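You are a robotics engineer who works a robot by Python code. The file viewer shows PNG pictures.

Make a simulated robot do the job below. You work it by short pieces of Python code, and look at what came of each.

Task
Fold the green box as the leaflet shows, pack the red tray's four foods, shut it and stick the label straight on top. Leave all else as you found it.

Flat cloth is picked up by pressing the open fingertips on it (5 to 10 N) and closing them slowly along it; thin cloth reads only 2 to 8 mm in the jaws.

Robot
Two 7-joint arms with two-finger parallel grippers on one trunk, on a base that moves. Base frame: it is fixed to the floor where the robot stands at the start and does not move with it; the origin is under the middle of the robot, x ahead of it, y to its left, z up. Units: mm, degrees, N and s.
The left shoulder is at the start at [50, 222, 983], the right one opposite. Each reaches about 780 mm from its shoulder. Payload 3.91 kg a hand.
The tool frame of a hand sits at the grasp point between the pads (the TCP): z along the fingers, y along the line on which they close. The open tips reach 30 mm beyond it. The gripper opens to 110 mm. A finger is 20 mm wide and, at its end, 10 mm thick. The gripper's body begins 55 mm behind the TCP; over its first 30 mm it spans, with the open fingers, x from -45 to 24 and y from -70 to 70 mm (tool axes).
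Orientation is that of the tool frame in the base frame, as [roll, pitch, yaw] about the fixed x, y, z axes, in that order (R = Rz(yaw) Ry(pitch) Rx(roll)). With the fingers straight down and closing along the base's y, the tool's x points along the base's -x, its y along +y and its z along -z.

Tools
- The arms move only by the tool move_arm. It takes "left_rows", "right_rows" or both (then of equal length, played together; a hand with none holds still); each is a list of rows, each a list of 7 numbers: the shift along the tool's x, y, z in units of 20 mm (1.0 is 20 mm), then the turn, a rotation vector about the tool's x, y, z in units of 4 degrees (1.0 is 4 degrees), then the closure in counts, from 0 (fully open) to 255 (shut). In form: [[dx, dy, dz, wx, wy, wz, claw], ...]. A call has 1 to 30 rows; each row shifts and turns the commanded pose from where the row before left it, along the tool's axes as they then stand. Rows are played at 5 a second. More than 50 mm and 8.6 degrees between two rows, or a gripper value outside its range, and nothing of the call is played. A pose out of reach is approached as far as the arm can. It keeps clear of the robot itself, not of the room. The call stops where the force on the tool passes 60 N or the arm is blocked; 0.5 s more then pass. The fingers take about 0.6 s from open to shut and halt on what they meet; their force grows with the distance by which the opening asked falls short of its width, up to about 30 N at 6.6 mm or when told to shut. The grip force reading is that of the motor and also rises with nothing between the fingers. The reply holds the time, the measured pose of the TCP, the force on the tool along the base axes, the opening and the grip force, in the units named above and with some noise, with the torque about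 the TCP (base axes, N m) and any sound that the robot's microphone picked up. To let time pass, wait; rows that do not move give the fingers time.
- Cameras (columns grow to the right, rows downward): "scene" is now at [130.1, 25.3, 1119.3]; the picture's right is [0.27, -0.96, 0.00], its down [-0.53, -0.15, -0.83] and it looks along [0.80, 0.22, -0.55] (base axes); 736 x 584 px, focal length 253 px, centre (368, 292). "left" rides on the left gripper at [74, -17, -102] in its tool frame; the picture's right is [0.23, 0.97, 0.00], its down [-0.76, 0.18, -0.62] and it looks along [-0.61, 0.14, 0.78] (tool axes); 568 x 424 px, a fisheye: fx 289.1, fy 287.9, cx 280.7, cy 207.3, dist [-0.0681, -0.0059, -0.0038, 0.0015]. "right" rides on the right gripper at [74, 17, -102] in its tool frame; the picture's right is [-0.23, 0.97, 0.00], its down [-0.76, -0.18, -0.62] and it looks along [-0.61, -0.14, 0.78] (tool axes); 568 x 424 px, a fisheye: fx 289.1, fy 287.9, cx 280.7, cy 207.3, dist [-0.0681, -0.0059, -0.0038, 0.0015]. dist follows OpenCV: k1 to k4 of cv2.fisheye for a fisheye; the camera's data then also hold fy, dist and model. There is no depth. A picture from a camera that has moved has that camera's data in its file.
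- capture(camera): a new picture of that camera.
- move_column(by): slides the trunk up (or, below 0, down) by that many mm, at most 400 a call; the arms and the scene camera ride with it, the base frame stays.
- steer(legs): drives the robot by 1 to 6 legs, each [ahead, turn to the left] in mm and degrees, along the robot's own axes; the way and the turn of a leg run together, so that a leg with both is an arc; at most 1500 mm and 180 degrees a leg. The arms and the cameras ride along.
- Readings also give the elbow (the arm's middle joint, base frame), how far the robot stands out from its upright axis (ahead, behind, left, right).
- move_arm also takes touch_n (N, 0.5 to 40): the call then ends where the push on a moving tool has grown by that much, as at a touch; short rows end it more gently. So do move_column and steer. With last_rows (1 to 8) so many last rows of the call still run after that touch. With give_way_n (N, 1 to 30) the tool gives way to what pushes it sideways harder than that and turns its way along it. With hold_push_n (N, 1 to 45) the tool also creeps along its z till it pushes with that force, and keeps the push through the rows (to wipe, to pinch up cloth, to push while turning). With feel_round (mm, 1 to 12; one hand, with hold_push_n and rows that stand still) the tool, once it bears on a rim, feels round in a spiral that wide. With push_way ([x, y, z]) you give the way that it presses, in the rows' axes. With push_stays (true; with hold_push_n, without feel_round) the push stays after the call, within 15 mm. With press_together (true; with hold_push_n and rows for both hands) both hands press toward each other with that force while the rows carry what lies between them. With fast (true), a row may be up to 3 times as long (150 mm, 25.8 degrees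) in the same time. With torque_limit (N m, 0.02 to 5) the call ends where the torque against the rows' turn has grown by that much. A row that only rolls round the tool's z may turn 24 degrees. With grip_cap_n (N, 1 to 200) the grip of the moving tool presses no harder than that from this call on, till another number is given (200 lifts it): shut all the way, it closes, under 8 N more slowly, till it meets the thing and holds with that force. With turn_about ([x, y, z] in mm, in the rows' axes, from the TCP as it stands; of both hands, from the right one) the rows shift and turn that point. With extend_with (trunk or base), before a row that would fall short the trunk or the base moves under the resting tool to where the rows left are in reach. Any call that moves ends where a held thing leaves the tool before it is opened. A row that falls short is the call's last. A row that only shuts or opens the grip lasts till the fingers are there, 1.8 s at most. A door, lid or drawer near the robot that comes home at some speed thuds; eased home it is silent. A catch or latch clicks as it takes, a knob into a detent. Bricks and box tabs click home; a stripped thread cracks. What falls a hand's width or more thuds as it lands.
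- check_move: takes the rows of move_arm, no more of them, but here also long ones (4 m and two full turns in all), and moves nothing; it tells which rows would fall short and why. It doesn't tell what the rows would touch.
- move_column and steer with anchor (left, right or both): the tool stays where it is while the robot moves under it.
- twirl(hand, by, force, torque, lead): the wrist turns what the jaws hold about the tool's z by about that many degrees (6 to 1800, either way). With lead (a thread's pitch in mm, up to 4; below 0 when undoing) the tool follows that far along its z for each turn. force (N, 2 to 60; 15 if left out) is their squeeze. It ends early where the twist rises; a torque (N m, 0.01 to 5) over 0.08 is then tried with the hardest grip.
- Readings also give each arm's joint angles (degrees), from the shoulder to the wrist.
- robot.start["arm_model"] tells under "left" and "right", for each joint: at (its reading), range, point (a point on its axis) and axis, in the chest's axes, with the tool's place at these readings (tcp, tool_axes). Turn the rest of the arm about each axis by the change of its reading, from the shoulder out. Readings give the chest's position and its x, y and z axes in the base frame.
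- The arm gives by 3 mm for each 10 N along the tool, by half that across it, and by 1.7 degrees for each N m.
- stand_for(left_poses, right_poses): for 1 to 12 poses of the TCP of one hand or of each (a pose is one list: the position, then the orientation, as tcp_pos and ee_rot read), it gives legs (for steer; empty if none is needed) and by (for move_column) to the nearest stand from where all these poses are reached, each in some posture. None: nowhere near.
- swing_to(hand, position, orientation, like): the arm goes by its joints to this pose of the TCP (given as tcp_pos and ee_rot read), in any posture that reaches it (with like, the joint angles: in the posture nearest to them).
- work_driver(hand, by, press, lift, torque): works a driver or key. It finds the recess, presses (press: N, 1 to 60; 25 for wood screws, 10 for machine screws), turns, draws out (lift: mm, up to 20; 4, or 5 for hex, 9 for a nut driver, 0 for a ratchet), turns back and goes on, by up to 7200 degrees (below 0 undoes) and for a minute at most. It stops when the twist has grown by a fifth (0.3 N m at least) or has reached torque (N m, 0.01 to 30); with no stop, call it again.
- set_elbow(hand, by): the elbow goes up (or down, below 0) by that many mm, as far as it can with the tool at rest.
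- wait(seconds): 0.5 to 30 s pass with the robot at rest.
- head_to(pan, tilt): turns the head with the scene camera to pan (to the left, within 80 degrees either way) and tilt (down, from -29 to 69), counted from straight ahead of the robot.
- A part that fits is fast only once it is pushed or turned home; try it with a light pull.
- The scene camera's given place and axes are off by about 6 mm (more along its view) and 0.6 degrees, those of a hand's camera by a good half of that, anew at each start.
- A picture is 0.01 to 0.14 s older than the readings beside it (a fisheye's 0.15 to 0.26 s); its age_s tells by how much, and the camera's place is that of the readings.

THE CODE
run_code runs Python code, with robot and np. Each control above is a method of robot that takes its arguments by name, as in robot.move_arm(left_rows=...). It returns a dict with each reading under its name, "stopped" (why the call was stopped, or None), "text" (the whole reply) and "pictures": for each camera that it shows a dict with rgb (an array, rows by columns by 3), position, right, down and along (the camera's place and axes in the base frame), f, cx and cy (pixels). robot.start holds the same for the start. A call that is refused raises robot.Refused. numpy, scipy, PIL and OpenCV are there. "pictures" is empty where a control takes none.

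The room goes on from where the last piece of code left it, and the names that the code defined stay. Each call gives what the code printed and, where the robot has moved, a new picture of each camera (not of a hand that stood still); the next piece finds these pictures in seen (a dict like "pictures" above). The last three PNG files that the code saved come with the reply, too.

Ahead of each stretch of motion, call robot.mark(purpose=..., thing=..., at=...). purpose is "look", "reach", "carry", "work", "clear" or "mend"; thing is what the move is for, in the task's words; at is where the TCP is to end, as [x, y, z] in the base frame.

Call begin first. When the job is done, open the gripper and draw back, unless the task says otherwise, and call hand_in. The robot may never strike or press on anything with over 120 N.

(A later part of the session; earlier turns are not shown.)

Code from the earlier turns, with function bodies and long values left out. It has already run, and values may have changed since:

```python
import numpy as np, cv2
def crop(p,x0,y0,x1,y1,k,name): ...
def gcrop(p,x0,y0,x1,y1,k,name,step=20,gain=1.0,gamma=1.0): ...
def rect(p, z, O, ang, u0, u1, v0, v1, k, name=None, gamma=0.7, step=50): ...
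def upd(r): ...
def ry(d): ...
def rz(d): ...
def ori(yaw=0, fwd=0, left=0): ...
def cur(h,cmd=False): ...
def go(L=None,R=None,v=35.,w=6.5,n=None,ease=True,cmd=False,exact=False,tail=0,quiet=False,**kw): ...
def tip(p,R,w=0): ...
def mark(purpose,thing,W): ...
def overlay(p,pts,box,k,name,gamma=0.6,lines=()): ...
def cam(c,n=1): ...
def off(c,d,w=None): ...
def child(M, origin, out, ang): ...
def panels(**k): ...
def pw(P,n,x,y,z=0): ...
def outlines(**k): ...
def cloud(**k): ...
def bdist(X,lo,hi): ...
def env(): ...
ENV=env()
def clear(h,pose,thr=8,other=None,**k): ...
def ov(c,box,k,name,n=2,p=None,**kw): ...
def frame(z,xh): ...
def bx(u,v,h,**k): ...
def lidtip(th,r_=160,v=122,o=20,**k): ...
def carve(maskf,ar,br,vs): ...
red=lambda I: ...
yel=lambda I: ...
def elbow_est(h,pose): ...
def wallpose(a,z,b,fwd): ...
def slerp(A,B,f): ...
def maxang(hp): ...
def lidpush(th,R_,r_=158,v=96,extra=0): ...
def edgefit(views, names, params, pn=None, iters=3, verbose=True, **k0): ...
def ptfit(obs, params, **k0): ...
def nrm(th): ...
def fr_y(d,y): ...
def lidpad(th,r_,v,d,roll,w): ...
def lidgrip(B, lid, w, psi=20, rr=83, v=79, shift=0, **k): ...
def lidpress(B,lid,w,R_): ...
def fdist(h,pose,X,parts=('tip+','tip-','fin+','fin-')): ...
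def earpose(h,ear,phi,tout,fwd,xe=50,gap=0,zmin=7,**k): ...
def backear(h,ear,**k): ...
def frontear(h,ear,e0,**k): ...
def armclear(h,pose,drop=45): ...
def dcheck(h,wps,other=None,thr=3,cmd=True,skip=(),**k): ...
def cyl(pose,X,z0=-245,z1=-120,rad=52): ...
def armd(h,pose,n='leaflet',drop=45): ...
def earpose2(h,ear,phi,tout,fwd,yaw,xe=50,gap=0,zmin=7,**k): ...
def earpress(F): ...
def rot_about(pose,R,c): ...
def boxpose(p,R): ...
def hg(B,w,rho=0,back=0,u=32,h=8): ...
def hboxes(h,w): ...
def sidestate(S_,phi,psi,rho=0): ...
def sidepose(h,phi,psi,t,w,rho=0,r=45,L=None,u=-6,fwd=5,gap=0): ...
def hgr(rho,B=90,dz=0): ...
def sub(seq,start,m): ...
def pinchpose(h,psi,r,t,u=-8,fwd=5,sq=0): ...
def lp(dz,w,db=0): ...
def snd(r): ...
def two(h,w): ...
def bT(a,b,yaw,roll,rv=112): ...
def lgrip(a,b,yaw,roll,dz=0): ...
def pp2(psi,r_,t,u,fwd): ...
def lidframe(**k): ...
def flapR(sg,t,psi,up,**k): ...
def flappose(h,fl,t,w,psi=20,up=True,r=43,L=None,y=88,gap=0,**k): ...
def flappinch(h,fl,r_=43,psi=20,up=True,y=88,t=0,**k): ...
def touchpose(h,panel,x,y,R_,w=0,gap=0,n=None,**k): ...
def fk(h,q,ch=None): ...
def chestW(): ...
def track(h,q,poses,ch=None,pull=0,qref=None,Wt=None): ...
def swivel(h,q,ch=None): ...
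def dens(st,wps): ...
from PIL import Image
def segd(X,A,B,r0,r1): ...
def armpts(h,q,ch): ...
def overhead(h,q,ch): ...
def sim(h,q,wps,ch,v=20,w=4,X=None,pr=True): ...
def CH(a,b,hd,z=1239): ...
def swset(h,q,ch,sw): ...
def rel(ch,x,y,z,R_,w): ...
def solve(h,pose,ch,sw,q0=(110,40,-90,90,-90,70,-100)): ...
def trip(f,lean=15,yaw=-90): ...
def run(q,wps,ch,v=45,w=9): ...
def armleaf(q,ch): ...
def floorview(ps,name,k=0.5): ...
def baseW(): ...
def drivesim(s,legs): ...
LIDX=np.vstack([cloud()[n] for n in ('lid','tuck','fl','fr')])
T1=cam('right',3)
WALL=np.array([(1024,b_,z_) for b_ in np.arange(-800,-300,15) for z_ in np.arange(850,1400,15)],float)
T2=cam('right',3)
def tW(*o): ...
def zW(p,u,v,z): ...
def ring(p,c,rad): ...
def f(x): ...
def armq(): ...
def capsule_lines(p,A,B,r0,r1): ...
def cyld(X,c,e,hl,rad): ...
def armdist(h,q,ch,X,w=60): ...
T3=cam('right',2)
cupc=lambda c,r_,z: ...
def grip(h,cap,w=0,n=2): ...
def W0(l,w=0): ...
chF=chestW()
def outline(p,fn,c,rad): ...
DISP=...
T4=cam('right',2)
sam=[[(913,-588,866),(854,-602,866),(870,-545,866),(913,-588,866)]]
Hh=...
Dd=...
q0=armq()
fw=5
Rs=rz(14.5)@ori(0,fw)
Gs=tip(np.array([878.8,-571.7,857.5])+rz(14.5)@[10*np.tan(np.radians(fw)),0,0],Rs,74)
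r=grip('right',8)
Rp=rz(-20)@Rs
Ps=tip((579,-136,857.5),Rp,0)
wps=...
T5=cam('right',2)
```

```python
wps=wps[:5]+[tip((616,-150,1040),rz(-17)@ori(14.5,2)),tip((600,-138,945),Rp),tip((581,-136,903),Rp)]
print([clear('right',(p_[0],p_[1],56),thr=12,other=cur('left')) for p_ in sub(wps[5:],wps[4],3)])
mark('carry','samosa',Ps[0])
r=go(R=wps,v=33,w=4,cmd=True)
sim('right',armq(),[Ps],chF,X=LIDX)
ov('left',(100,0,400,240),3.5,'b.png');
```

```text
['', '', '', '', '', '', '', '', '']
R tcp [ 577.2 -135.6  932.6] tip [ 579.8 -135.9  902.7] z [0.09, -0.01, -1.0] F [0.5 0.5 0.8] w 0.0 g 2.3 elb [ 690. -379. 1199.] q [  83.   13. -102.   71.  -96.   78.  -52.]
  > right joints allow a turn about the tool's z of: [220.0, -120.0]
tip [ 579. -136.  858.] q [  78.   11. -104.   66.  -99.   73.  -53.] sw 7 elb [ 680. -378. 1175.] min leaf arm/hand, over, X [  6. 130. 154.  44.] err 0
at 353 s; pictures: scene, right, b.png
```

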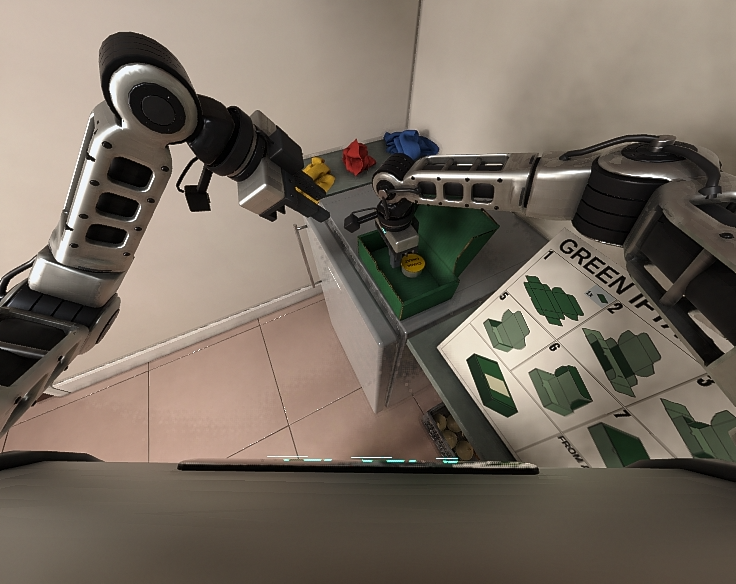

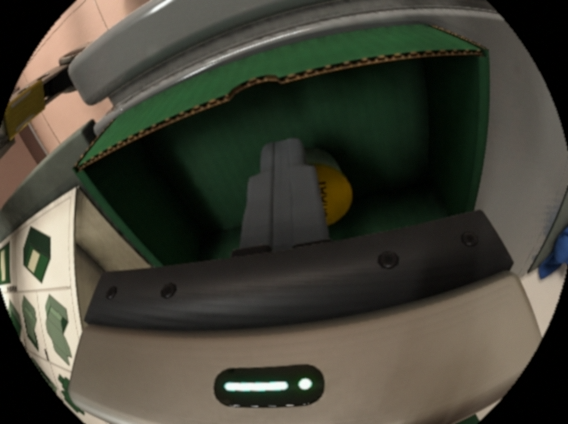

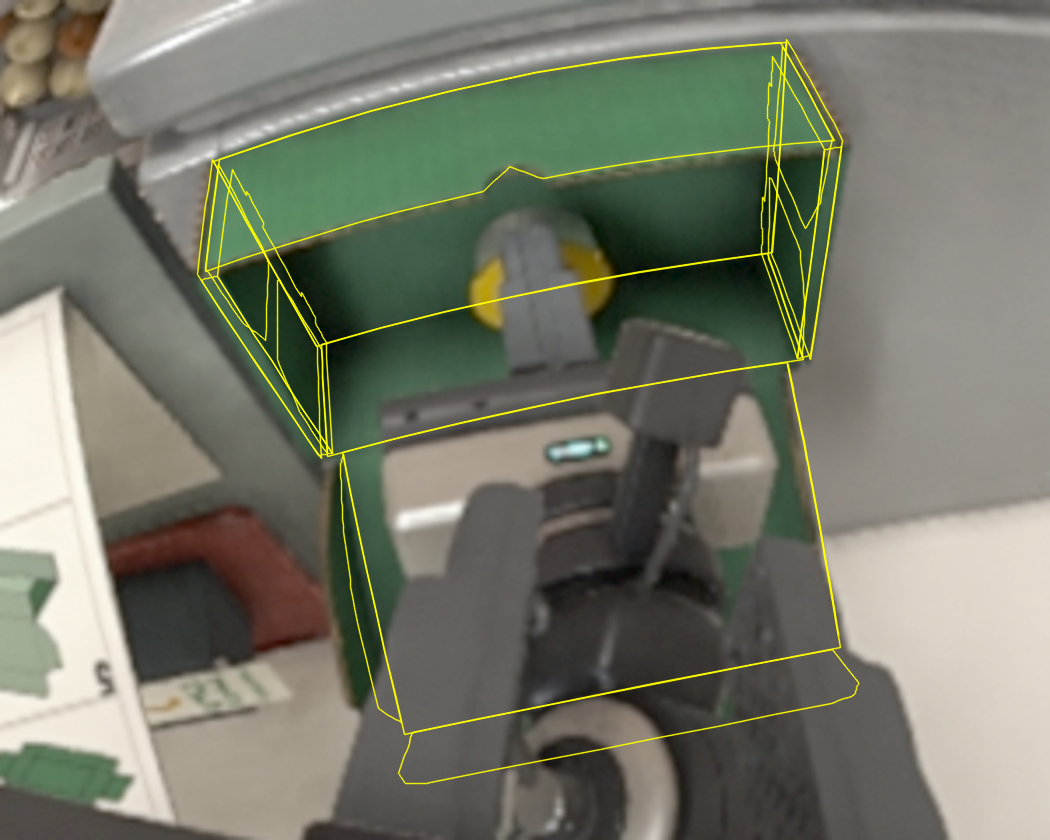

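```python
print(r['text'])
S_=cam('scene',3); gcrop(S_,280,130,736,470,3,'a.png',gamma=0.65,step=0)
L_=cam('left',3); gcrop(L_,0,0,568,300,2.4,'b.png',gamma=0.65,step=0)
```

```text
time_s: 352.6
left_tcp_pos: [437.3, -12.6, 1128.6]
left_ee_rot: [158.3, 32.0, 169.0]
left_wrist_force: [0.1, 0.5, 1.1]
left_moment: [0.06, -0.03, -0.03]
left_gripper_width: 29.7
left_finger_force: 0.1
left_joint angles: [50.9, 31.9, -33.8, 121.1, 64.6, -94.8, -20.8]
left_elbow: [125.3, -129.6, 1091.6]
right_tcp_pos: [592.4, 24.6, 932.6]
right_ee_rot: [-179.9, 5.0, -169.8]
right_wrist_force: [0.4, 0.6, 0.8]
right_moment: [0.0, -0.04, 0.0]
right_gripper_width: 0.0
right_finger_force: 2.3
right_joint angles: [82.6, 13.3, -102.1, 71.3, -96.5, 77.8, -51.6]
right_elbow: [766.7, -179.2, 1198.6]
right joints allow a turn about the tool's z of: [220.0, -120.0]
trunk travel left (down, up): [-485.0, -2.0]
robot x, y, heading: [434.5, -459.9, 78.2]
stands out: [566.0, 293.0, 441.0, 340.0]
chest position: [435.0, -461.2, 1241.0]
chest axes: [[0.1987, 0.9801, 0.0], [-0.9801, 0.1987, 0.0], [0.0, 0.0, 1.0]]
head pan, tilt: [0.0, 54.9]
at 353 s; pictures: a.png, b.png
```

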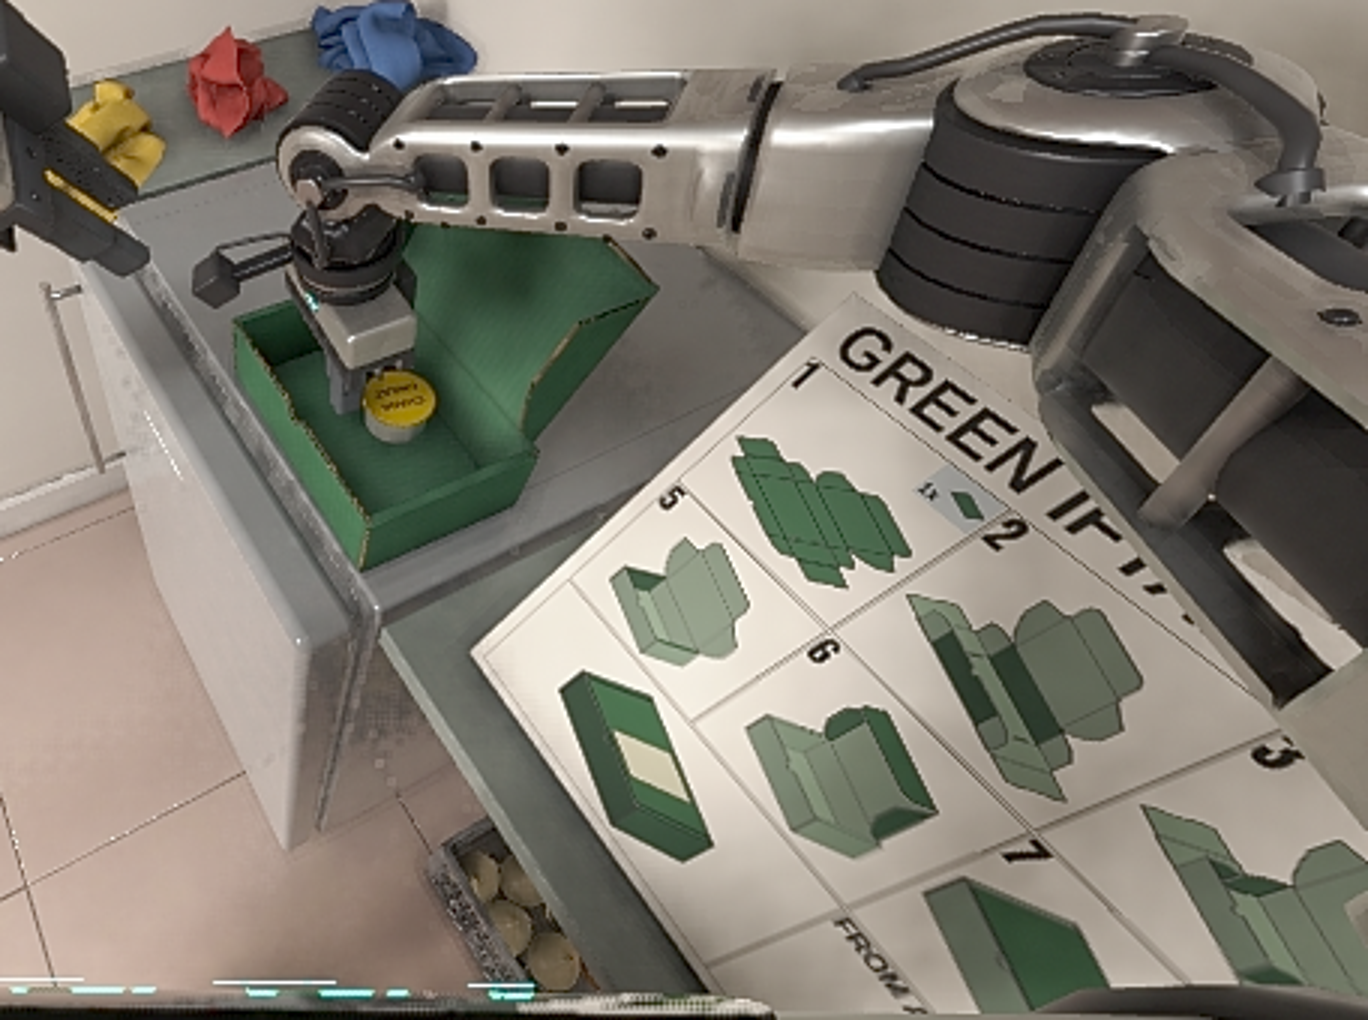

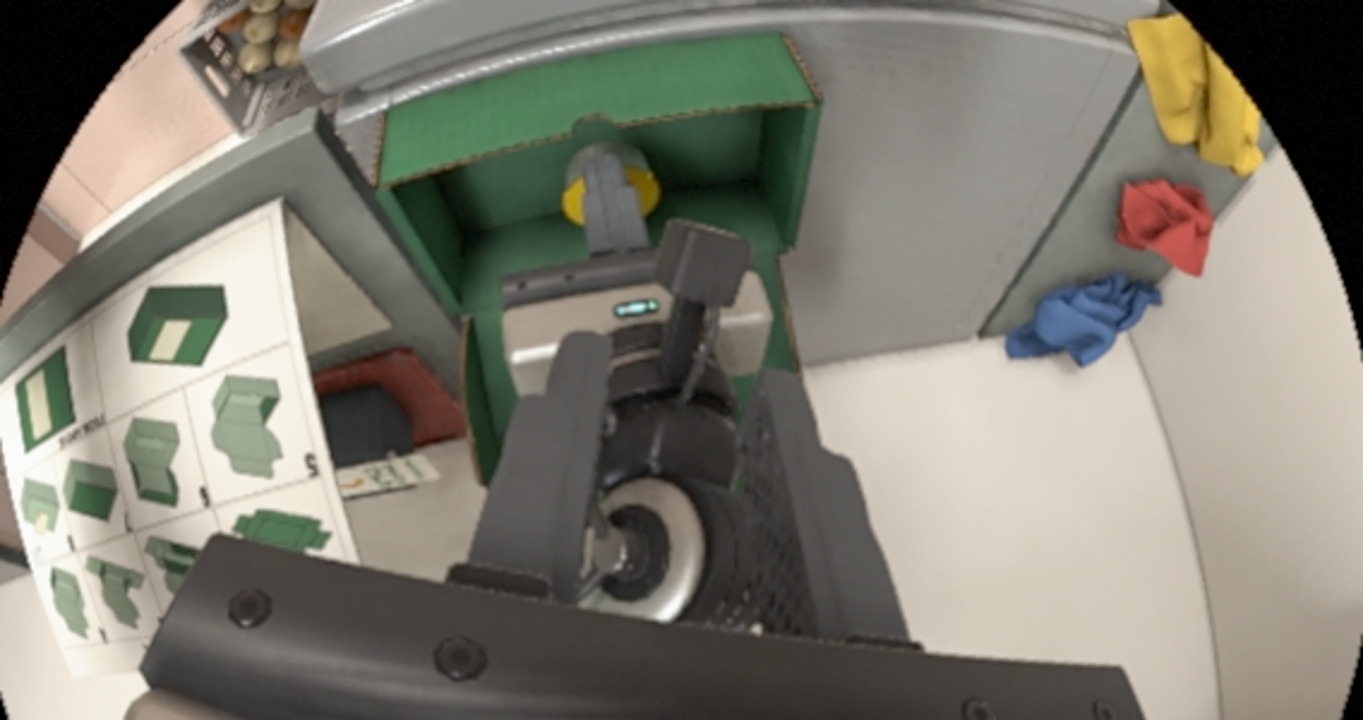

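```python
back=[tip((600,-138,950),Rp,10),tip((616,-150,1040),rz(-17)@ori(14.5,2),50),tip((652,-215,1116),ori(0,4),76),tip((718,-268,1140),ori(3,4),76),tip((790,-320,1135),ori(6,2),76),tip((860,-440,1098),ori(9,-2),76),tip((888,-565,1000),ori(12,-4),76),tip((884,-571,945),ori(12,-4),76)]
sim('right',armq(),back,chF,X=np.vstack([DISP,LIDX]))
mark('mend','samosa',back[-1][0])
r=go(R=back,v=34,w=4,cmd=True)
T6=cam('right',3); overlay(T6,[],(60,0,520,260),3,'a.png',lines=sam);
```

```text
tip [ 600. -138.  950.] q [  87.   17. -100.   74.  -94.   82.  -53.] sw 7 elb [ 708. -390. 1224.] min leaf arm/hand, over, X [ 35. 133. 154.  40.] err 0
tip [ 616. -150. 1040.] q [ 95.  23. -95.  79. -86.  90. -59.] sw 5 elb [ 729. -410. 1266.] min leaf arm/hand, over, X [ 61. 133. 130.  37.] err 0
tip [ 652. -215. 1116.] q [104.  36. -91.  94. -82.  98. -59.] sw 3 elb [ 768. -470. 1302.] min leaf arm/hand, over, X [101.  90.  67.  41.] err 0
tip [ 718. -268. 1140.] q [107.  49. -90.  98. -81. 102. -71.] sw 0 elb [ 796. -535. 1302.] min leaf arm/hand, over, X [118.  33.  43.  51.] err 0
tip [ 790. -320. 1135.] q [107.  62. -90.  98. -82. 103. -87.] sw -4 elb [ 810. -599. 1286.] min leaf arm/hand, over, X [107.  26.  43.  75.] err 0
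tip [ 860. -440. 1098.] q [ 105.   85.  -91.  102.  -84.  103. -109.] sw -8 elb [ 798. -712. 1253.] min leaf arm/hand, over, X [ 86.  72.  52. 117.] err 0
tip [ 888. -565. 1000.] q [  98.  106. -100.  104.  -89.   90. -131.] sw 0 elb [ 746. -807. 1229.] min leaf arm/hand, over, X [62. 54. 95. 70.] err 0
tip [ 884. -571.  945.] q [  95.  106. -108.  103.  -91.   79. -132.] sw 8 elb [ 746. -807. 1230.] min leaf arm/hand, over, X [ 58.  53. 154.  21.] err 0
R tcp [ 886.3 -569.7  972.5] tip [ 884.1 -569.6  942.6] z [-0.07, 0.0, -1.0] F [-0.4 -0.7 -0.1] w 76.2 g 0.1 elb [ 745. -807. 1235.] q [  92.  106. -107.  103.  -90.   78. -132.]
  > right joints allow a turn about the tool's z of: [300.0, -40.0]
at 358 s; pictures: scene, right, a.png
```

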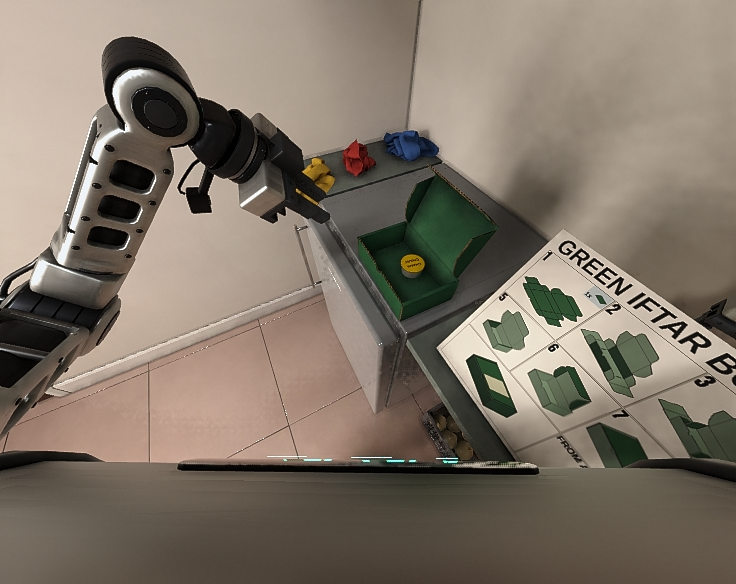

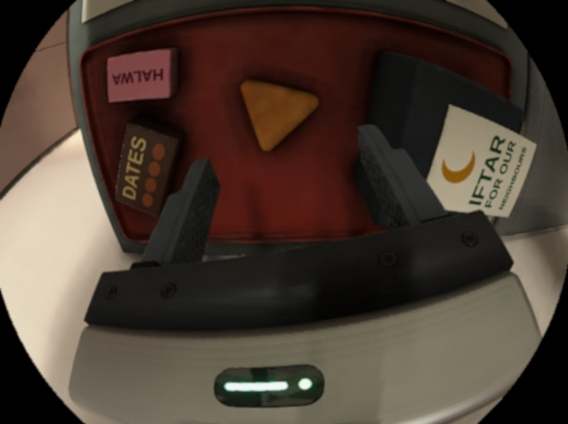

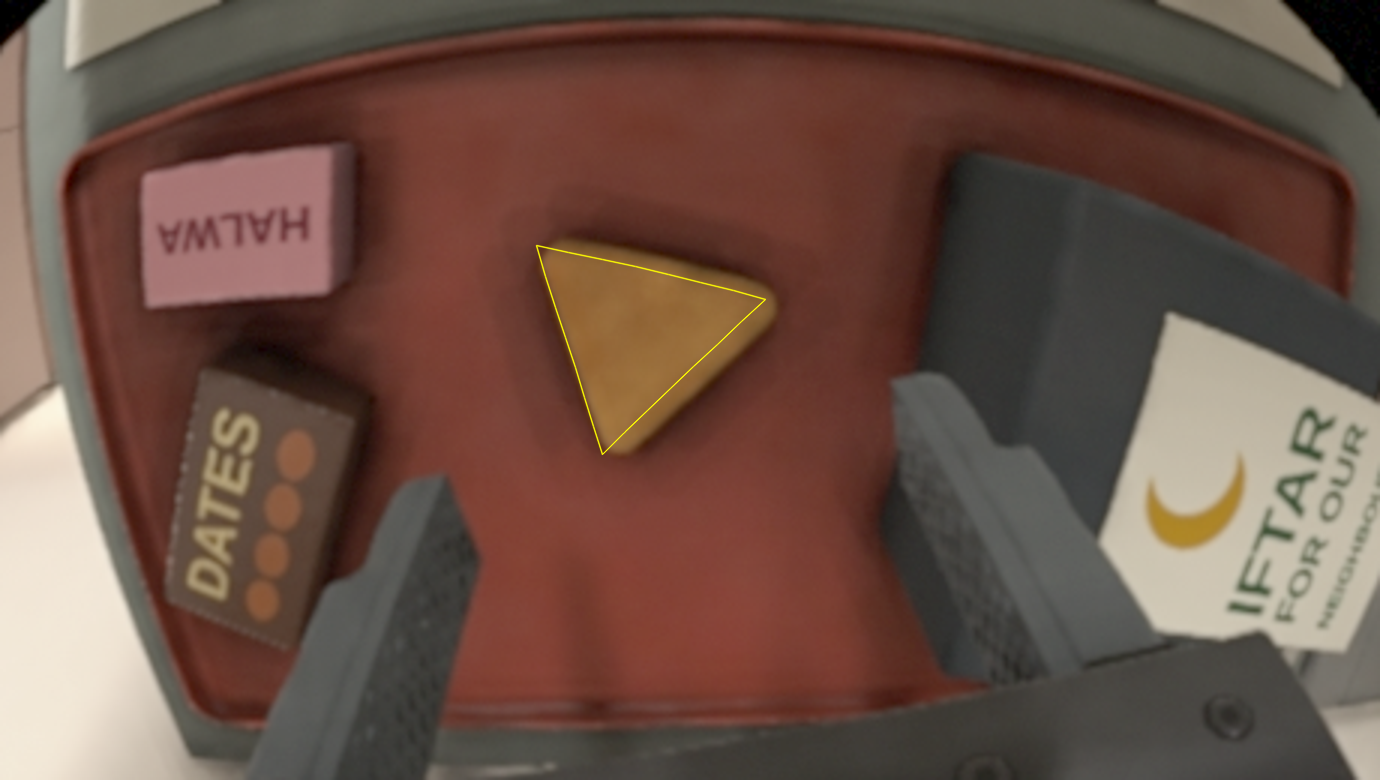

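```python
print('first lift waypoint width was',wps[0][2])
im=rect(T6,866,(0,0),15.6,830,940,-630,-520,6,None,gamma=0.7,step=10); im2=rect(T5,866,(0,0),15.6,830,940,-630,-520,6,None,gamma=0.7,step=10)
Image.fromarray(np.hstack([im,im2])).save('b.png')
Gs=off(Gs,(-1.5,1.0,0),76)
mark('mend','samosa',Gs[0])
r=go(R=[off(Gs,(0,0,25)),Gs],v=18,w=3,cmd=True)
r=grip('right',8)
crop(cam('right',2),100,0,480,300,3,'a.png')
wps=W0(wps); wps[0]=off(Gs,(0,0,110),0)
sim('right',armq(),wps+[Ps],chF,X=LIDX);
```

```text
first lift waypoint width was 74
R tcp [ 875.3 -571.4  887.1] tip [ 877.7 -570.8  857.2] z [0.08, 0.02, -1.0] F [0.  0.  0.2] w 76.2 g 0.0 elb [ 756. -790. 1236.] q [  87.  102. -121.  106. -104.   54. -122.]
  > right joints allow a turn about the tool's z of: [300.0, -50.0]
R tcp [ 875.3 -571.3  887. ] tip [ 877.7 -570.7  857.1] z [0.08, 0.02, -1.0] F [-0.4 -0.1 -0.5] w 53.5 g 8.9 elb [ 756. -790. 1236.] q [  87.  102. -121.  106. -104.   54. -122.]
  > right joints allow a turn about the tool's z of: [300.0, -50.0]
tip [ 878. -570.  968.] q [  92.  112. -102.  114.  -99.   78. -127.] sw 5 elb [ 727. -827. 1234.] min leaf arm/hand, over, X [ 51.  21. 154. 290.] err 0
tip [ 860. -440. 1098.] q [ 101.   86.  -87.  105.  -88.  103. -107.] sw -8 elb [ 797. -715. 1251.] min leaf arm/hand, over, X [ 63.  22.  84. 219.] err 0
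tip [ 790. -320. 1135.] q [103.  62. -86.  99. -84. 105. -86.] sw -6 elb [ 811. -597. 1280.] min leaf arm/hand, over, X [ 86.  62.  47. 129.] err 0
tip [ 718. -268. 1140.] q [104.  49. -86.  98. -83. 104. -70.] sw -3 elb [ 797. -533. 1293.] min leaf arm/hand, over, X [104.  45.  43.  77.] err 0
tip [ 652. -215. 1116.] q [101.  36. -88.  94. -84. 100. -59.] sw 0 elb [ 769. -468. 1291.] min leaf arm/hand, over, X [113.  72.  47.  51.] err 0
tip [ 616. -150. 1040.] q [ 93.  23. -91.  79. -89.  92. -59.] sw 2 elb [ 730. -410. 1256.] min leaf arm/hand, over, X [ 87. 107.  79.  42.] err 0
tip [ 600. -138.  945.] q [ 85.  17. -97.  74. -97.  83. -53.] sw 4 elb [ 708. -391. 1213.] min leaf arm/hand, over, X [ 39. 133. 148.  37.] err 0
tip [ 581. -136.  903.] q [ 81.  14. -99.  71. -99.  80. -52.] sw 4 elb [ 693. -382. 1191.] min leaf arm/hand, over, X [ 18. 133. 154.  39.] err 0
tip [ 579. -136.  858.] q [  76.   11. -101.   66. -102.   75.  -53.] sw 4 elb [ 681. -380. 1167.] min leaf arm/hand, over, X [  1. 130. 154.  43.] err 0
at 362 s; pictures: scene, right, b.png, a.png
```

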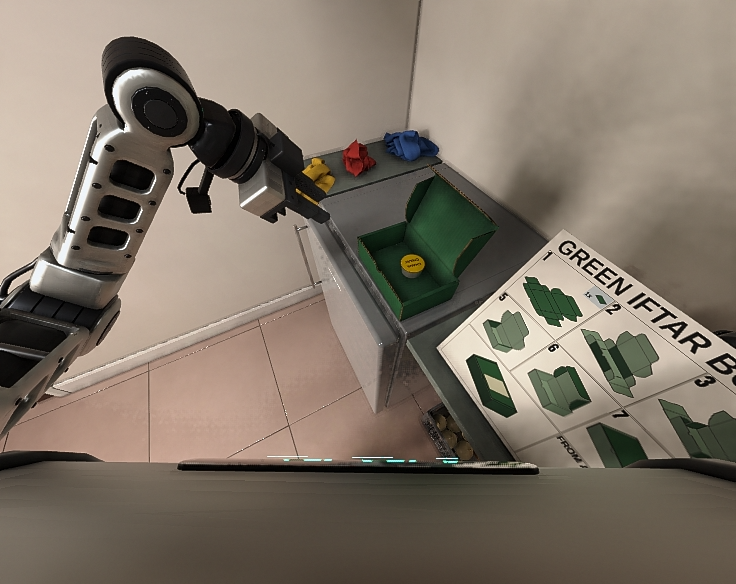

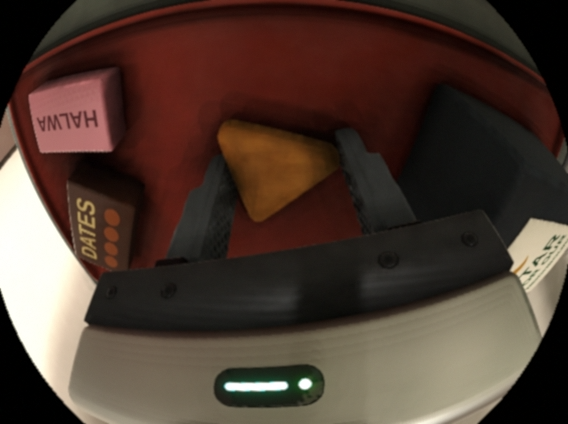

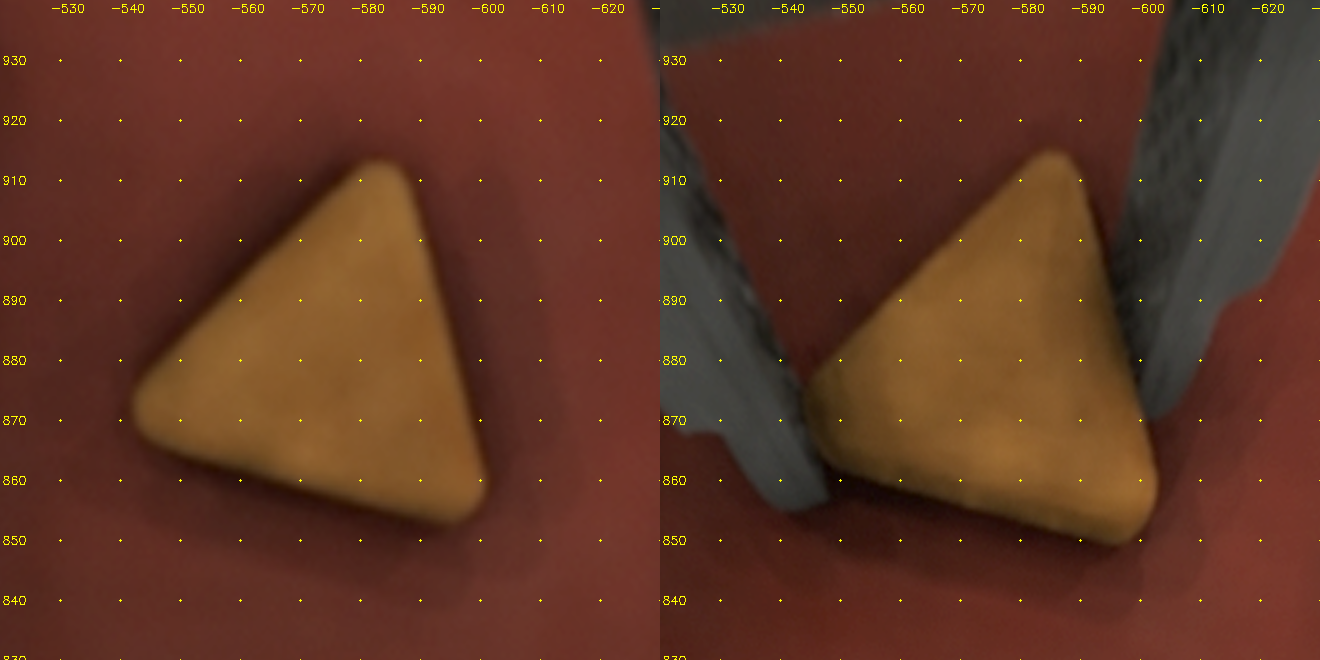

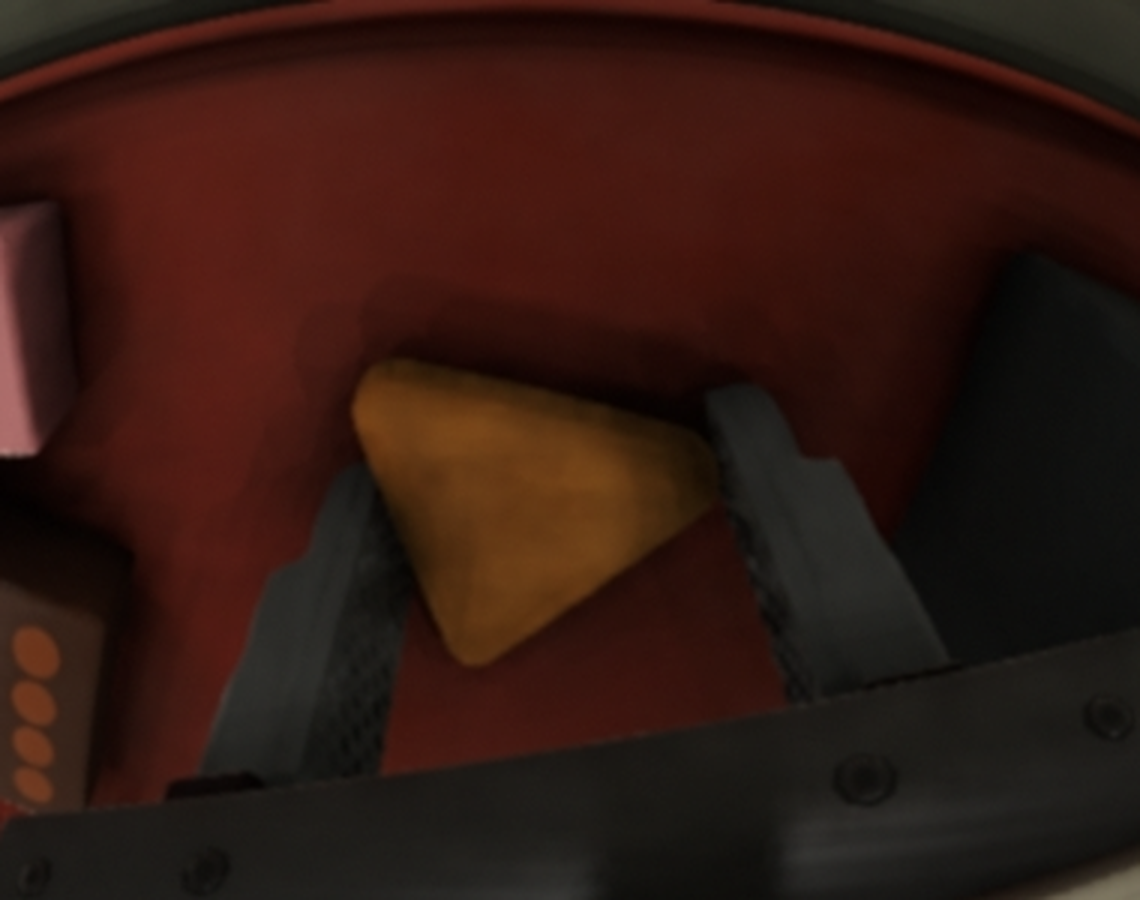

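```python
wp2=[off(Gs,(3,0,40),0),tip((895,-555,985),ori(13,0),0)]+wps[1:-1]
assert all(p_[2]==0 for p_ in wp2)
sim('right',armq(),wp2,chF,X=np.vstack([DISP,LIDX]))
mark('carry','samosa',Ps[0])
r=go(R=wp2,v=33,w=4,cmd=True)
q=armq()
for sw in (10,15,20):
    q2=swset('right',q,chF,sw); print(sw,np.round(armpts('right',q2,chF)[3]-armpts('right',q,chF)[3])); sim('right',q2,[Ps],chF)
```

```text
tip [ 881. -570.  898.] q [  89.  107. -114.  109. -103.   63. -125.] sw 16 elb [ 743. -810. 1235.] min leaf arm/hand, over, X [ 51.  47. 154.  23.] err 0
tip [ 895. -555.  985.] q [  94.  105. -100.  106.  -93.   84. -130.] sw 3 elb [ 749. -802. 1234.] min leaf arm/hand, over, X [ 59.  37. 154.  42.] err 0
tip [ 860. -440. 1098.] q [ 102.   86.  -89.  105.  -87.  103. -107.] sw -8 elb [ 797. -715. 1251.] min leaf arm/hand, over, X [67. 45. 84. 71.] err 0
tip [ 790. -320. 1135.] q [104.  62. -87.  99. -84. 105. -86.] sw -5 elb [ 811. -597. 1281.] min leaf arm/hand, over, X [ 87.  62.  47. 129.] err 0
tip [ 718. -268. 1140.] q [105.  49. -87.  98. -82. 104. -70.] sw -2 elb [ 797. -533. 1295.] min leaf arm/hand, over, X [105.  45.  43.  77.] err 0
tip [ 652. -215. 1116.] q [102.  36. -89.  94. -83. 100. -59.] sw 1 elb [ 769. -468. 1294.] min leaf arm/hand, over, X [114.  72.  47.  51.] err 0
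tip [ 616. -150. 1040.] q [ 94.  23. -92.  79. -88.  91. -59.] sw 3 elb [ 730. -410. 1259.] min leaf arm/hand, over, X [ 89. 107.  79.  42.] err 0
tip [ 600. -138.  945.] q [ 85.  17. -98.  74. -96.  83. -53.] sw 5 elb [ 708. -391. 1215.] min leaf arm/hand, over, X [ 42. 133. 145.  37.] err 0
R tcp [ 598.4 -138.1  974.9] tip [ 600.9 -138.4  945. ] z [0.08, -0.01, -1.0] F [ 0.3  0.1 -0.5] w 53.5 g 8.6 elb [ 706. -393. 1217.] q [ 86.  17. -98.  75. -96.  82. -53.]
  > right joints allow a turn about the tool's z of: [220.0, -110.0]
10 [-1.  2. 12.]
tip [ 579. -136.  858.] q [  79.   11. -107.   66.  -97.   72.  -52.] sw 10 elb [ 680. -375. 1181.] min leaf arm/hand, over, X [ 12. 130. 154.] err 0
15 [-4.  5. 26.]
tip [ 579. -136.  858.] q [  82.   10. -111.   66.  -93.   69.  -52.] sw 15 elb [ 677. -371. 1193.] min leaf arm/hand, over, X [ 25. 130. 154.] err 0
20 [-8.  8. 39.]
tip [ 579. -136.  858.] q [  84.    9. -116.   66.  -88.   66.  -52.] sw 20 elb [ 674. -367. 1204.] min leaf arm/hand, over, X [ 38. 130. 150.] err 0
at 367 s; pictures: scene, right
```

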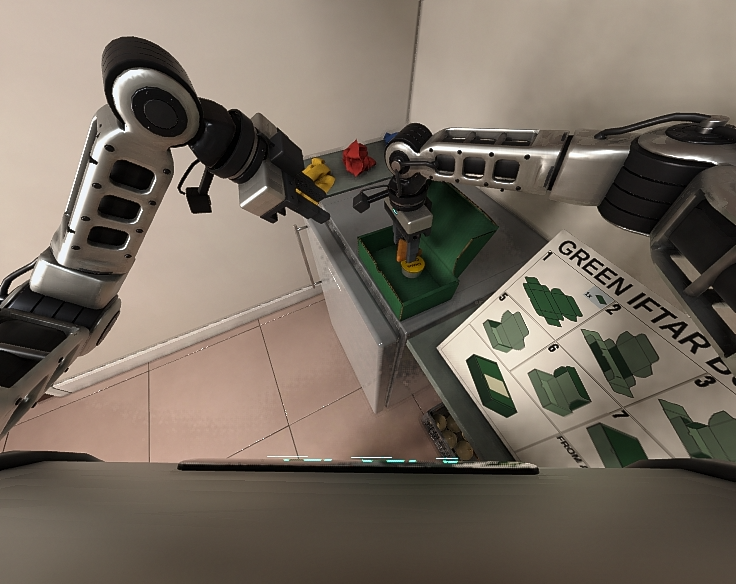

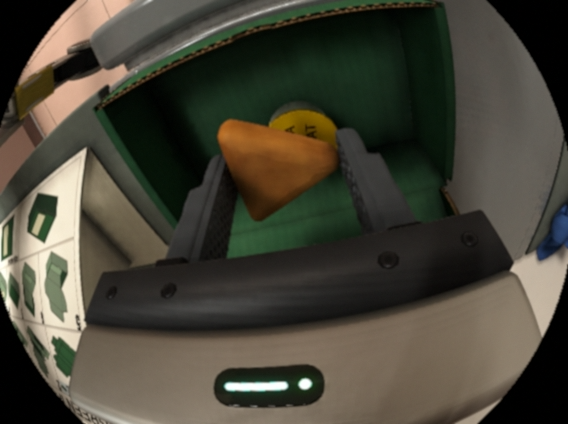

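```python
r=upd(robot.set_elbow(hand='right',by=27))
r=go(R=W0([tip((581,-136,903),Rp),off(Ps,(0,0,6))]),v=16,cmd=True)
r=go(R=W0([off(Ps,(0,0,-3))]),v=3,cmd=True,touch_n=2.0,ease=False)
```

```text
R tcp [ 577.1 -135.8  893.7] tip [ 579.6 -136.   863.8] z [0.08, -0.01, -1.0] F [ 1.3  0.8 -0.7] w 53.5 g 8.3 elb [ 680. -371. 1199.] q [  83.   10. -112.   67.  -92.   69.  -52.]
  > right joints allow a turn about the tool's z of: [220.0, -120.0]
STOPPED: stopped in row 3 (right hand): the force on the tool changed by as much as was asked; the commanded pose now lies on the row's line, as far along as the tool got
R tcp [ 576.6 -135.5  886.3] tip [ 579.  -135.7  856.4] z [0.08, -0.01, -1.0] F [-0.5  0.4 -0.1] w 53.5 g 8.5 elb [ 678. -369. 1198.] q [  82.   10. -112.   66.  -92.   68.  -52.]
  > right joints allow a turn about the tool's z of: [220.0, -120.0]
  > stopped in row 3 (right hand): the force on the tool changed by as much as was asked; the commanded pose now lies on the row's line, as far along as the tool got
at 372 s; pictures: scene, right
```

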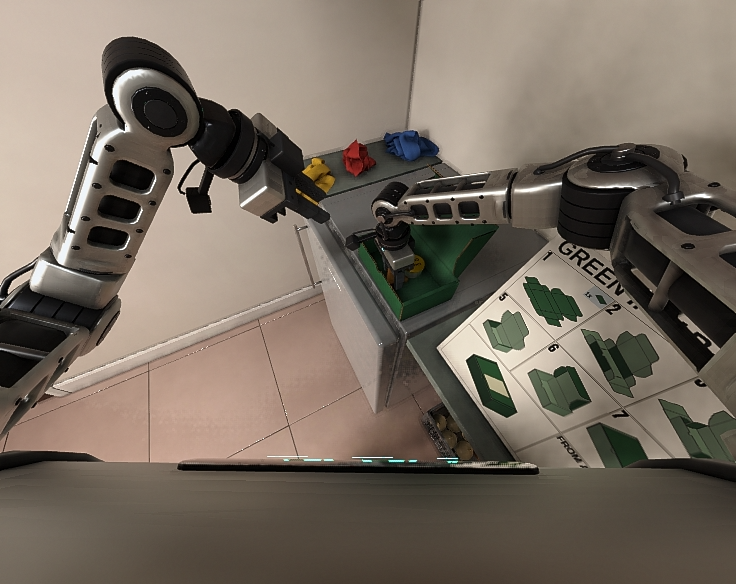

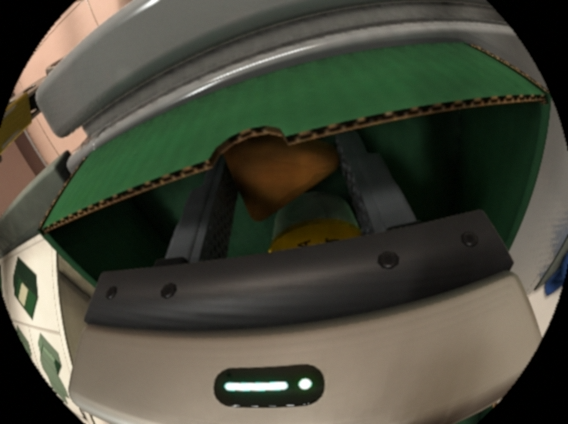

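```python
hc=np.array([zW(T4,*uv,876)[:2] for uv in [(87.5,60.5),(87,113),(153.5,112),(156.5,51.5)]]); print(hc.tolist(),hc.mean(0))
HC=np.array([838,-682.5]); hyaw=-6
def lean_cam(yaw,l): return ori(yaw)@ry(-l) if (ori(yaw)@ry(-l))[:,2]@ori(yaw)[:,0]*l<0 else ori(yaw)@ry(l)   # wrist leans to the camera's side by l
def gpose(c,z,R_,w,zc=866): return tip(np.array([c[0],c[1],zc])+R_[:,2]*(zc-z)/-R_[2,2],R_,w)
c0=cur('right',True); c0=(c0[0],c0[1],68)
for l in (15,20):
    Rh=lean_cam(hyaw-180,l); Gh=gpose(HC,859.5,Rh,80)
    back=[tip((584,-136,905),Rp,68),tip((602,-138,950),Rp,68),tip((618,-152,1040),ori(-12,3),70),tip((652,-215,1116),ori(-35,3),76),tip((718,-268,1140),ori(-62,2),78),tip((790,-320,1135),ori(-90,0),80),tip((860,-450,1098),ori(-135,-5),80),tip((875,-600,1030),lean_cam(-170,l*0.8),80),off(Gh,-Rh[:,2]*100)]
    Rq=lean_cam(-90,l); Ph=gpose((603-4,-137-61),859.5,Rq,60)
    fw_=[off(Gh,-Rh[:,2]*100),tip((875,-600,1030),lean_cam(-170,l*0.8),60),tip((860,-450,1098),ori(-140,-5),60),tip((790,-320,1135),ori(-112,0),60),tip((718,-268,1140),ori(-100,0),60),tip((640,-225,1110),lean_cam(-92,l/2),60),tip((597,-192,1020),Rq,60),off(Ph,(0,3,80)),Ph]
    print('lean',l); sim('right',armq(),back+[Gh]+fw_,chF,X=np.vstack([DISP,LIDX,WALL]))
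    print([clear('right',p_,thr=10,other=cur('left')) for p_ in sub(fw_[5:],fw_[4],2)])
```

```text
[[814.9, -709.3], [855.2, -713.8], [861.8, -654.7], [821.6, -650.2]] [ 838.4 -682. ]
lean 15
tip [ 584. -136.  905.] q [  88.   12. -110.   71.  -89.   73.  -52.] sw 16 elb [ 689. -375. 1223.] min leaf arm/hand, over, X [ 34. 130. 154.  40.] err 0
tip [ 602. -138.  950.] q [  93.   16. -109.   74.  -87.   77.  -53.] sw 16 elb [ 704. -386. 1248.] min leaf arm/hand, over, X [ 59. 133. 148.  39.] err 0
tip [ 618. -152. 1040.] q [ 101.   22. -104.   80.  -80.   84.  -49.] sw 14 elb [ 727. -413. 1293.] min leaf arm/hand, over, X [ 84. 131. 103.  31.] err 0
tip [ 652. -215. 1116.] q [ 112.   35. -103.   93.  -75.   91.  -26.] sw 12 elb [ 763. -477. 1332.] min leaf arm/hand, over, X [125. 109.  64.  25.] err 0
tip [ 718. -268. 1140.] q [ 117.   49. -105.   97.  -74.   95.   -8.] sw 9 elb [ 790. -544. 1333.] min leaf arm/hand, over, X [136.  59.  42.  49.] err 0
tip [ 790. -320. 1135.] q [ 120.   61. -108.   96.  -75.   97.    7.] sw 4 elb [ 804. -606. 1315.] min leaf arm/hand, over, X [124.  25.  43.  87.] err 0
tip [ 860. -450. 1098.] q [ 123.   86. -111.  100.  -81.  103.   33.] sw -7 elb [ 795. -720. 1257.] min leaf arm/hand, over, X [89. 28. 50. 46.] err 0
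tip [ 875. -600. 1030.] q [ 121.  110. -110.  101.  -90.  110.   46.] sw -14 elb [ 738. -810. 1191.] min leaf arm/hand, over, X [26. 95. 93.  6.] err 0
tip [ 862. -685.  956.] q [ 118.  125. -113.   98.  -95.  103.   45.] sw -12 elb [ 679. -853. 1160.] min leaf arm/hand, over, X [ 11. 116. 154.   8.] err 0
tip [ 836. -682.  860.] q [ 121.  129. -131.   97. -100.   88.   45.] sw -5 elb [ 666. -854. 1139.] min leaf arm/hand, over, X [-26. 126. 154.  22.] err 0
tip [ 862. -685.  956.] q [ 118.  125. -113.   98.  -95.  103.   45.] sw -12 elb [ 680. -853. 1162.] min leaf arm/hand, over, X [-20. 123. 154.  18.] err 0
tip [ 875. -600. 1030.] q [ 121.  110. -109.  101.  -90.  110.   46.] sw -14 elb [ 738. -810. 1192.] min leaf arm/hand, over, X [ 12. 115. 154.   6.] err 0
tip [ 860. -450. 1098.] q [ 123.   86. -111.  100.  -81.  103.   38.] sw -7 elb [ 795. -720. 1257.] min leaf arm/hand, over, X [30. 97. 85. 10.] err 0
tip [ 790. -320. 1135.] q [ 120.   61. -109.   96.  -75.   97.   29.] sw 5 elb [ 804. -606. 1317.] min leaf arm/hand, over, X [94. 39. 47. 55.] err 0
tip [ 718. -268. 1140.] q [ 118.   49. -106.   96.  -71.   94.   28.] sw 10 elb [ 790. -547. 1336.] min leaf arm/hand, over, X [127.  39.  42.  74.] err 0
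tip [ 640. -225. 1110.] q [ 112.   32. -106.   88.  -67.   94.   28.] sw 16 elb [ 752. -463. 1337.] min leaf arm/hand, over, X [139.  66.  48.  38.] err 0
tip [ 597. -192. 1020.] q [ 101.   17. -109.   75.  -69.   91.   26.] sw 19 elb [ 709. -395. 1290.] min leaf arm/hand, over, X [116. 111.  65.  22.] err 0
tip [ 599. -197.  940.] q [  93.   17. -113.   74.  -73.   83.   26.] sw 20 elb [ 708. -389. 1249.] min leaf arm/hand, over, X [ 73. 118. 114.  18.] err 0
tip [ 599. -200.  860.] q [  84.   14. -116.   67.  -77.   76.   24.] sw 21 elb [ 695. -382. 1203.] min leaf arm/hand, over, X [ 28. 115. 154.  13.] err 0
['', '', '', '', '', '', '', 'tip+/base 6; tip-/base 6; tip+/table 7; tip-/table 7']
lean 20
tip [ 584. -136.  905.] q [  88.   12. -110.   71.  -89.   73.  -52.] sw 16 elb [ 689. -375. 1223.] min leaf arm/hand, over, X [ 34. 130. 154.  40.] err 0
tip [ 602. -138.  950.] q [  93.   16. -109.   74.  -87.   77.  -53.] sw 16 elb [ 704. -386. 1248.] min leaf arm/hand, over, X [ 59. 133. 148.  39.] err 0
tip [ 618. -152. 1040.] q [ 101.   22. -104.   80.  -80.   84.  -49.] sw 14 elb [ 727. -413. 1293.] min leaf arm/hand, over, X [ 84. 131. 103.  31.] err 0
tip [ 652. -215. 1116.] q [ 112.   35. -103.   93.  -75.   91.  -26.] sw 12 elb [ 763. -477. 1332.] min leaf arm/hand, over, X [125. 109.  64.  25.] err 0
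tip [ 718. -268. 1140.] q [ 117.   49. -105.   97.  -74.   95.   -8.] sw 9 elb [ 790. -544. 1333.] min leaf arm/hand, over, X [136.  59.  42.  49.] err 0
tip [ 790. -320. 1135.] q [ 120.   61. -108.   96.  -75.   97.    7.] sw 4 elb [ 804. -606. 1315.] min leaf arm/hand, over, X [124.  25.  43.  87.] err 0
tip [ 860. -450. 1098.] q [ 123.   86. -111.  100.  -81.  103.   33.] sw -7 elb [ 795. -720. 1257.] min leaf arm/hand, over, X [89. 28. 50. 46.] err 0
tip [ 875. -600. 1030.] q [ 121.  108. -111.   96.  -87.  111.   45.] sw -12 elb [ 745. -803. 1197.] min leaf arm/hand, over, X [31. 96. 92. -1.] err 0
tip [ 870. -686.  953.] q [ 118.  121. -115.   90.  -91.  104.   42.] sw -9 elb [ 697. -842. 1169.] min leaf arm/hand, over, X [ 10. 124. 154.  -3.] err 0
tip [ 836. -682.  860.] q [ 121.  125. -133.   91.  -94.   89.   42.] sw -1 elb [ 682. -846. 1148.] min leaf arm/hand, over, X [-18. 141. 154.   4.] err 0
tip [ 870. -686.  953.] q [ 118.  121. -115.   90.  -90.  104.   42.] sw -9 elb [ 697. -843. 1170.] min leaf arm/hand, over, X [-12. 141. 154.  -0.] err 0
tip [ 875. -600. 1030.] q [ 120.  108. -111.   96.  -87.  111.   45.] sw -12 elb [ 745. -803. 1198.] min leaf arm/hand, over, X [ 11. 121. 154.  -3.] err 0
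tip [ 860. -450. 1098.] q [ 123.   86. -111.  100.  -81.  103.   38.] sw -7 elb [ 795. -720. 1257.] min leaf arm/hand, over, X [34. 99. 85.  2.] err 0
tip [ 790. -320. 1135.] q [ 120.   61. -109.   96.  -75.   97.   29.] sw 5 elb [ 804. -606. 1317.] min leaf arm/hand, over, X [94. 39. 47. 55.] err 0
tip [ 718. -268. 1140.] q [ 118.   49. -106.   96.  -71.   94.   28.] sw 10 elb [ 790. -547. 1336.] min leaf arm/hand, over, X [127.  39.  42.  74.] err 0
tip [ 640. -225. 1110.] q [ 112.   30. -106.   86.  -66.   96.   28.] sw 16 elb [ 748. -455. 1336.] min leaf arm/hand, over, X [139.  66.  48.  37.] err 0
tip [ 597. -192. 1020.] q [ 100.   14. -110.   68.  -66.   96.   24.] sw 20 elb [ 695. -382. 1284.] min leaf arm/hand, over, X [113. 111.  67.  22.] err 0
tip [ 599. -197.  940.] q [  92.   13. -113.   67.  -71.   88.   23.] sw 20 elb [ 693. -378. 1243.] min leaf arm/hand, over, X [ 69. 126. 120.  19.] err 0
tip [ 599. -200.  860.] q [  83.   10. -116.   59.  -74.   81.   20.] sw 21 elb [ 678. -371. 1195.] min leaf arm/hand, over, X [ 27. 123. 154.  12.] err 0
['', '', '', '', '', '', '', 'tip+/base 5; tip-/base 5; tip+/table 6; tip-/table 6']
at 372 s; pictures: none, as the robot has not moved
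```

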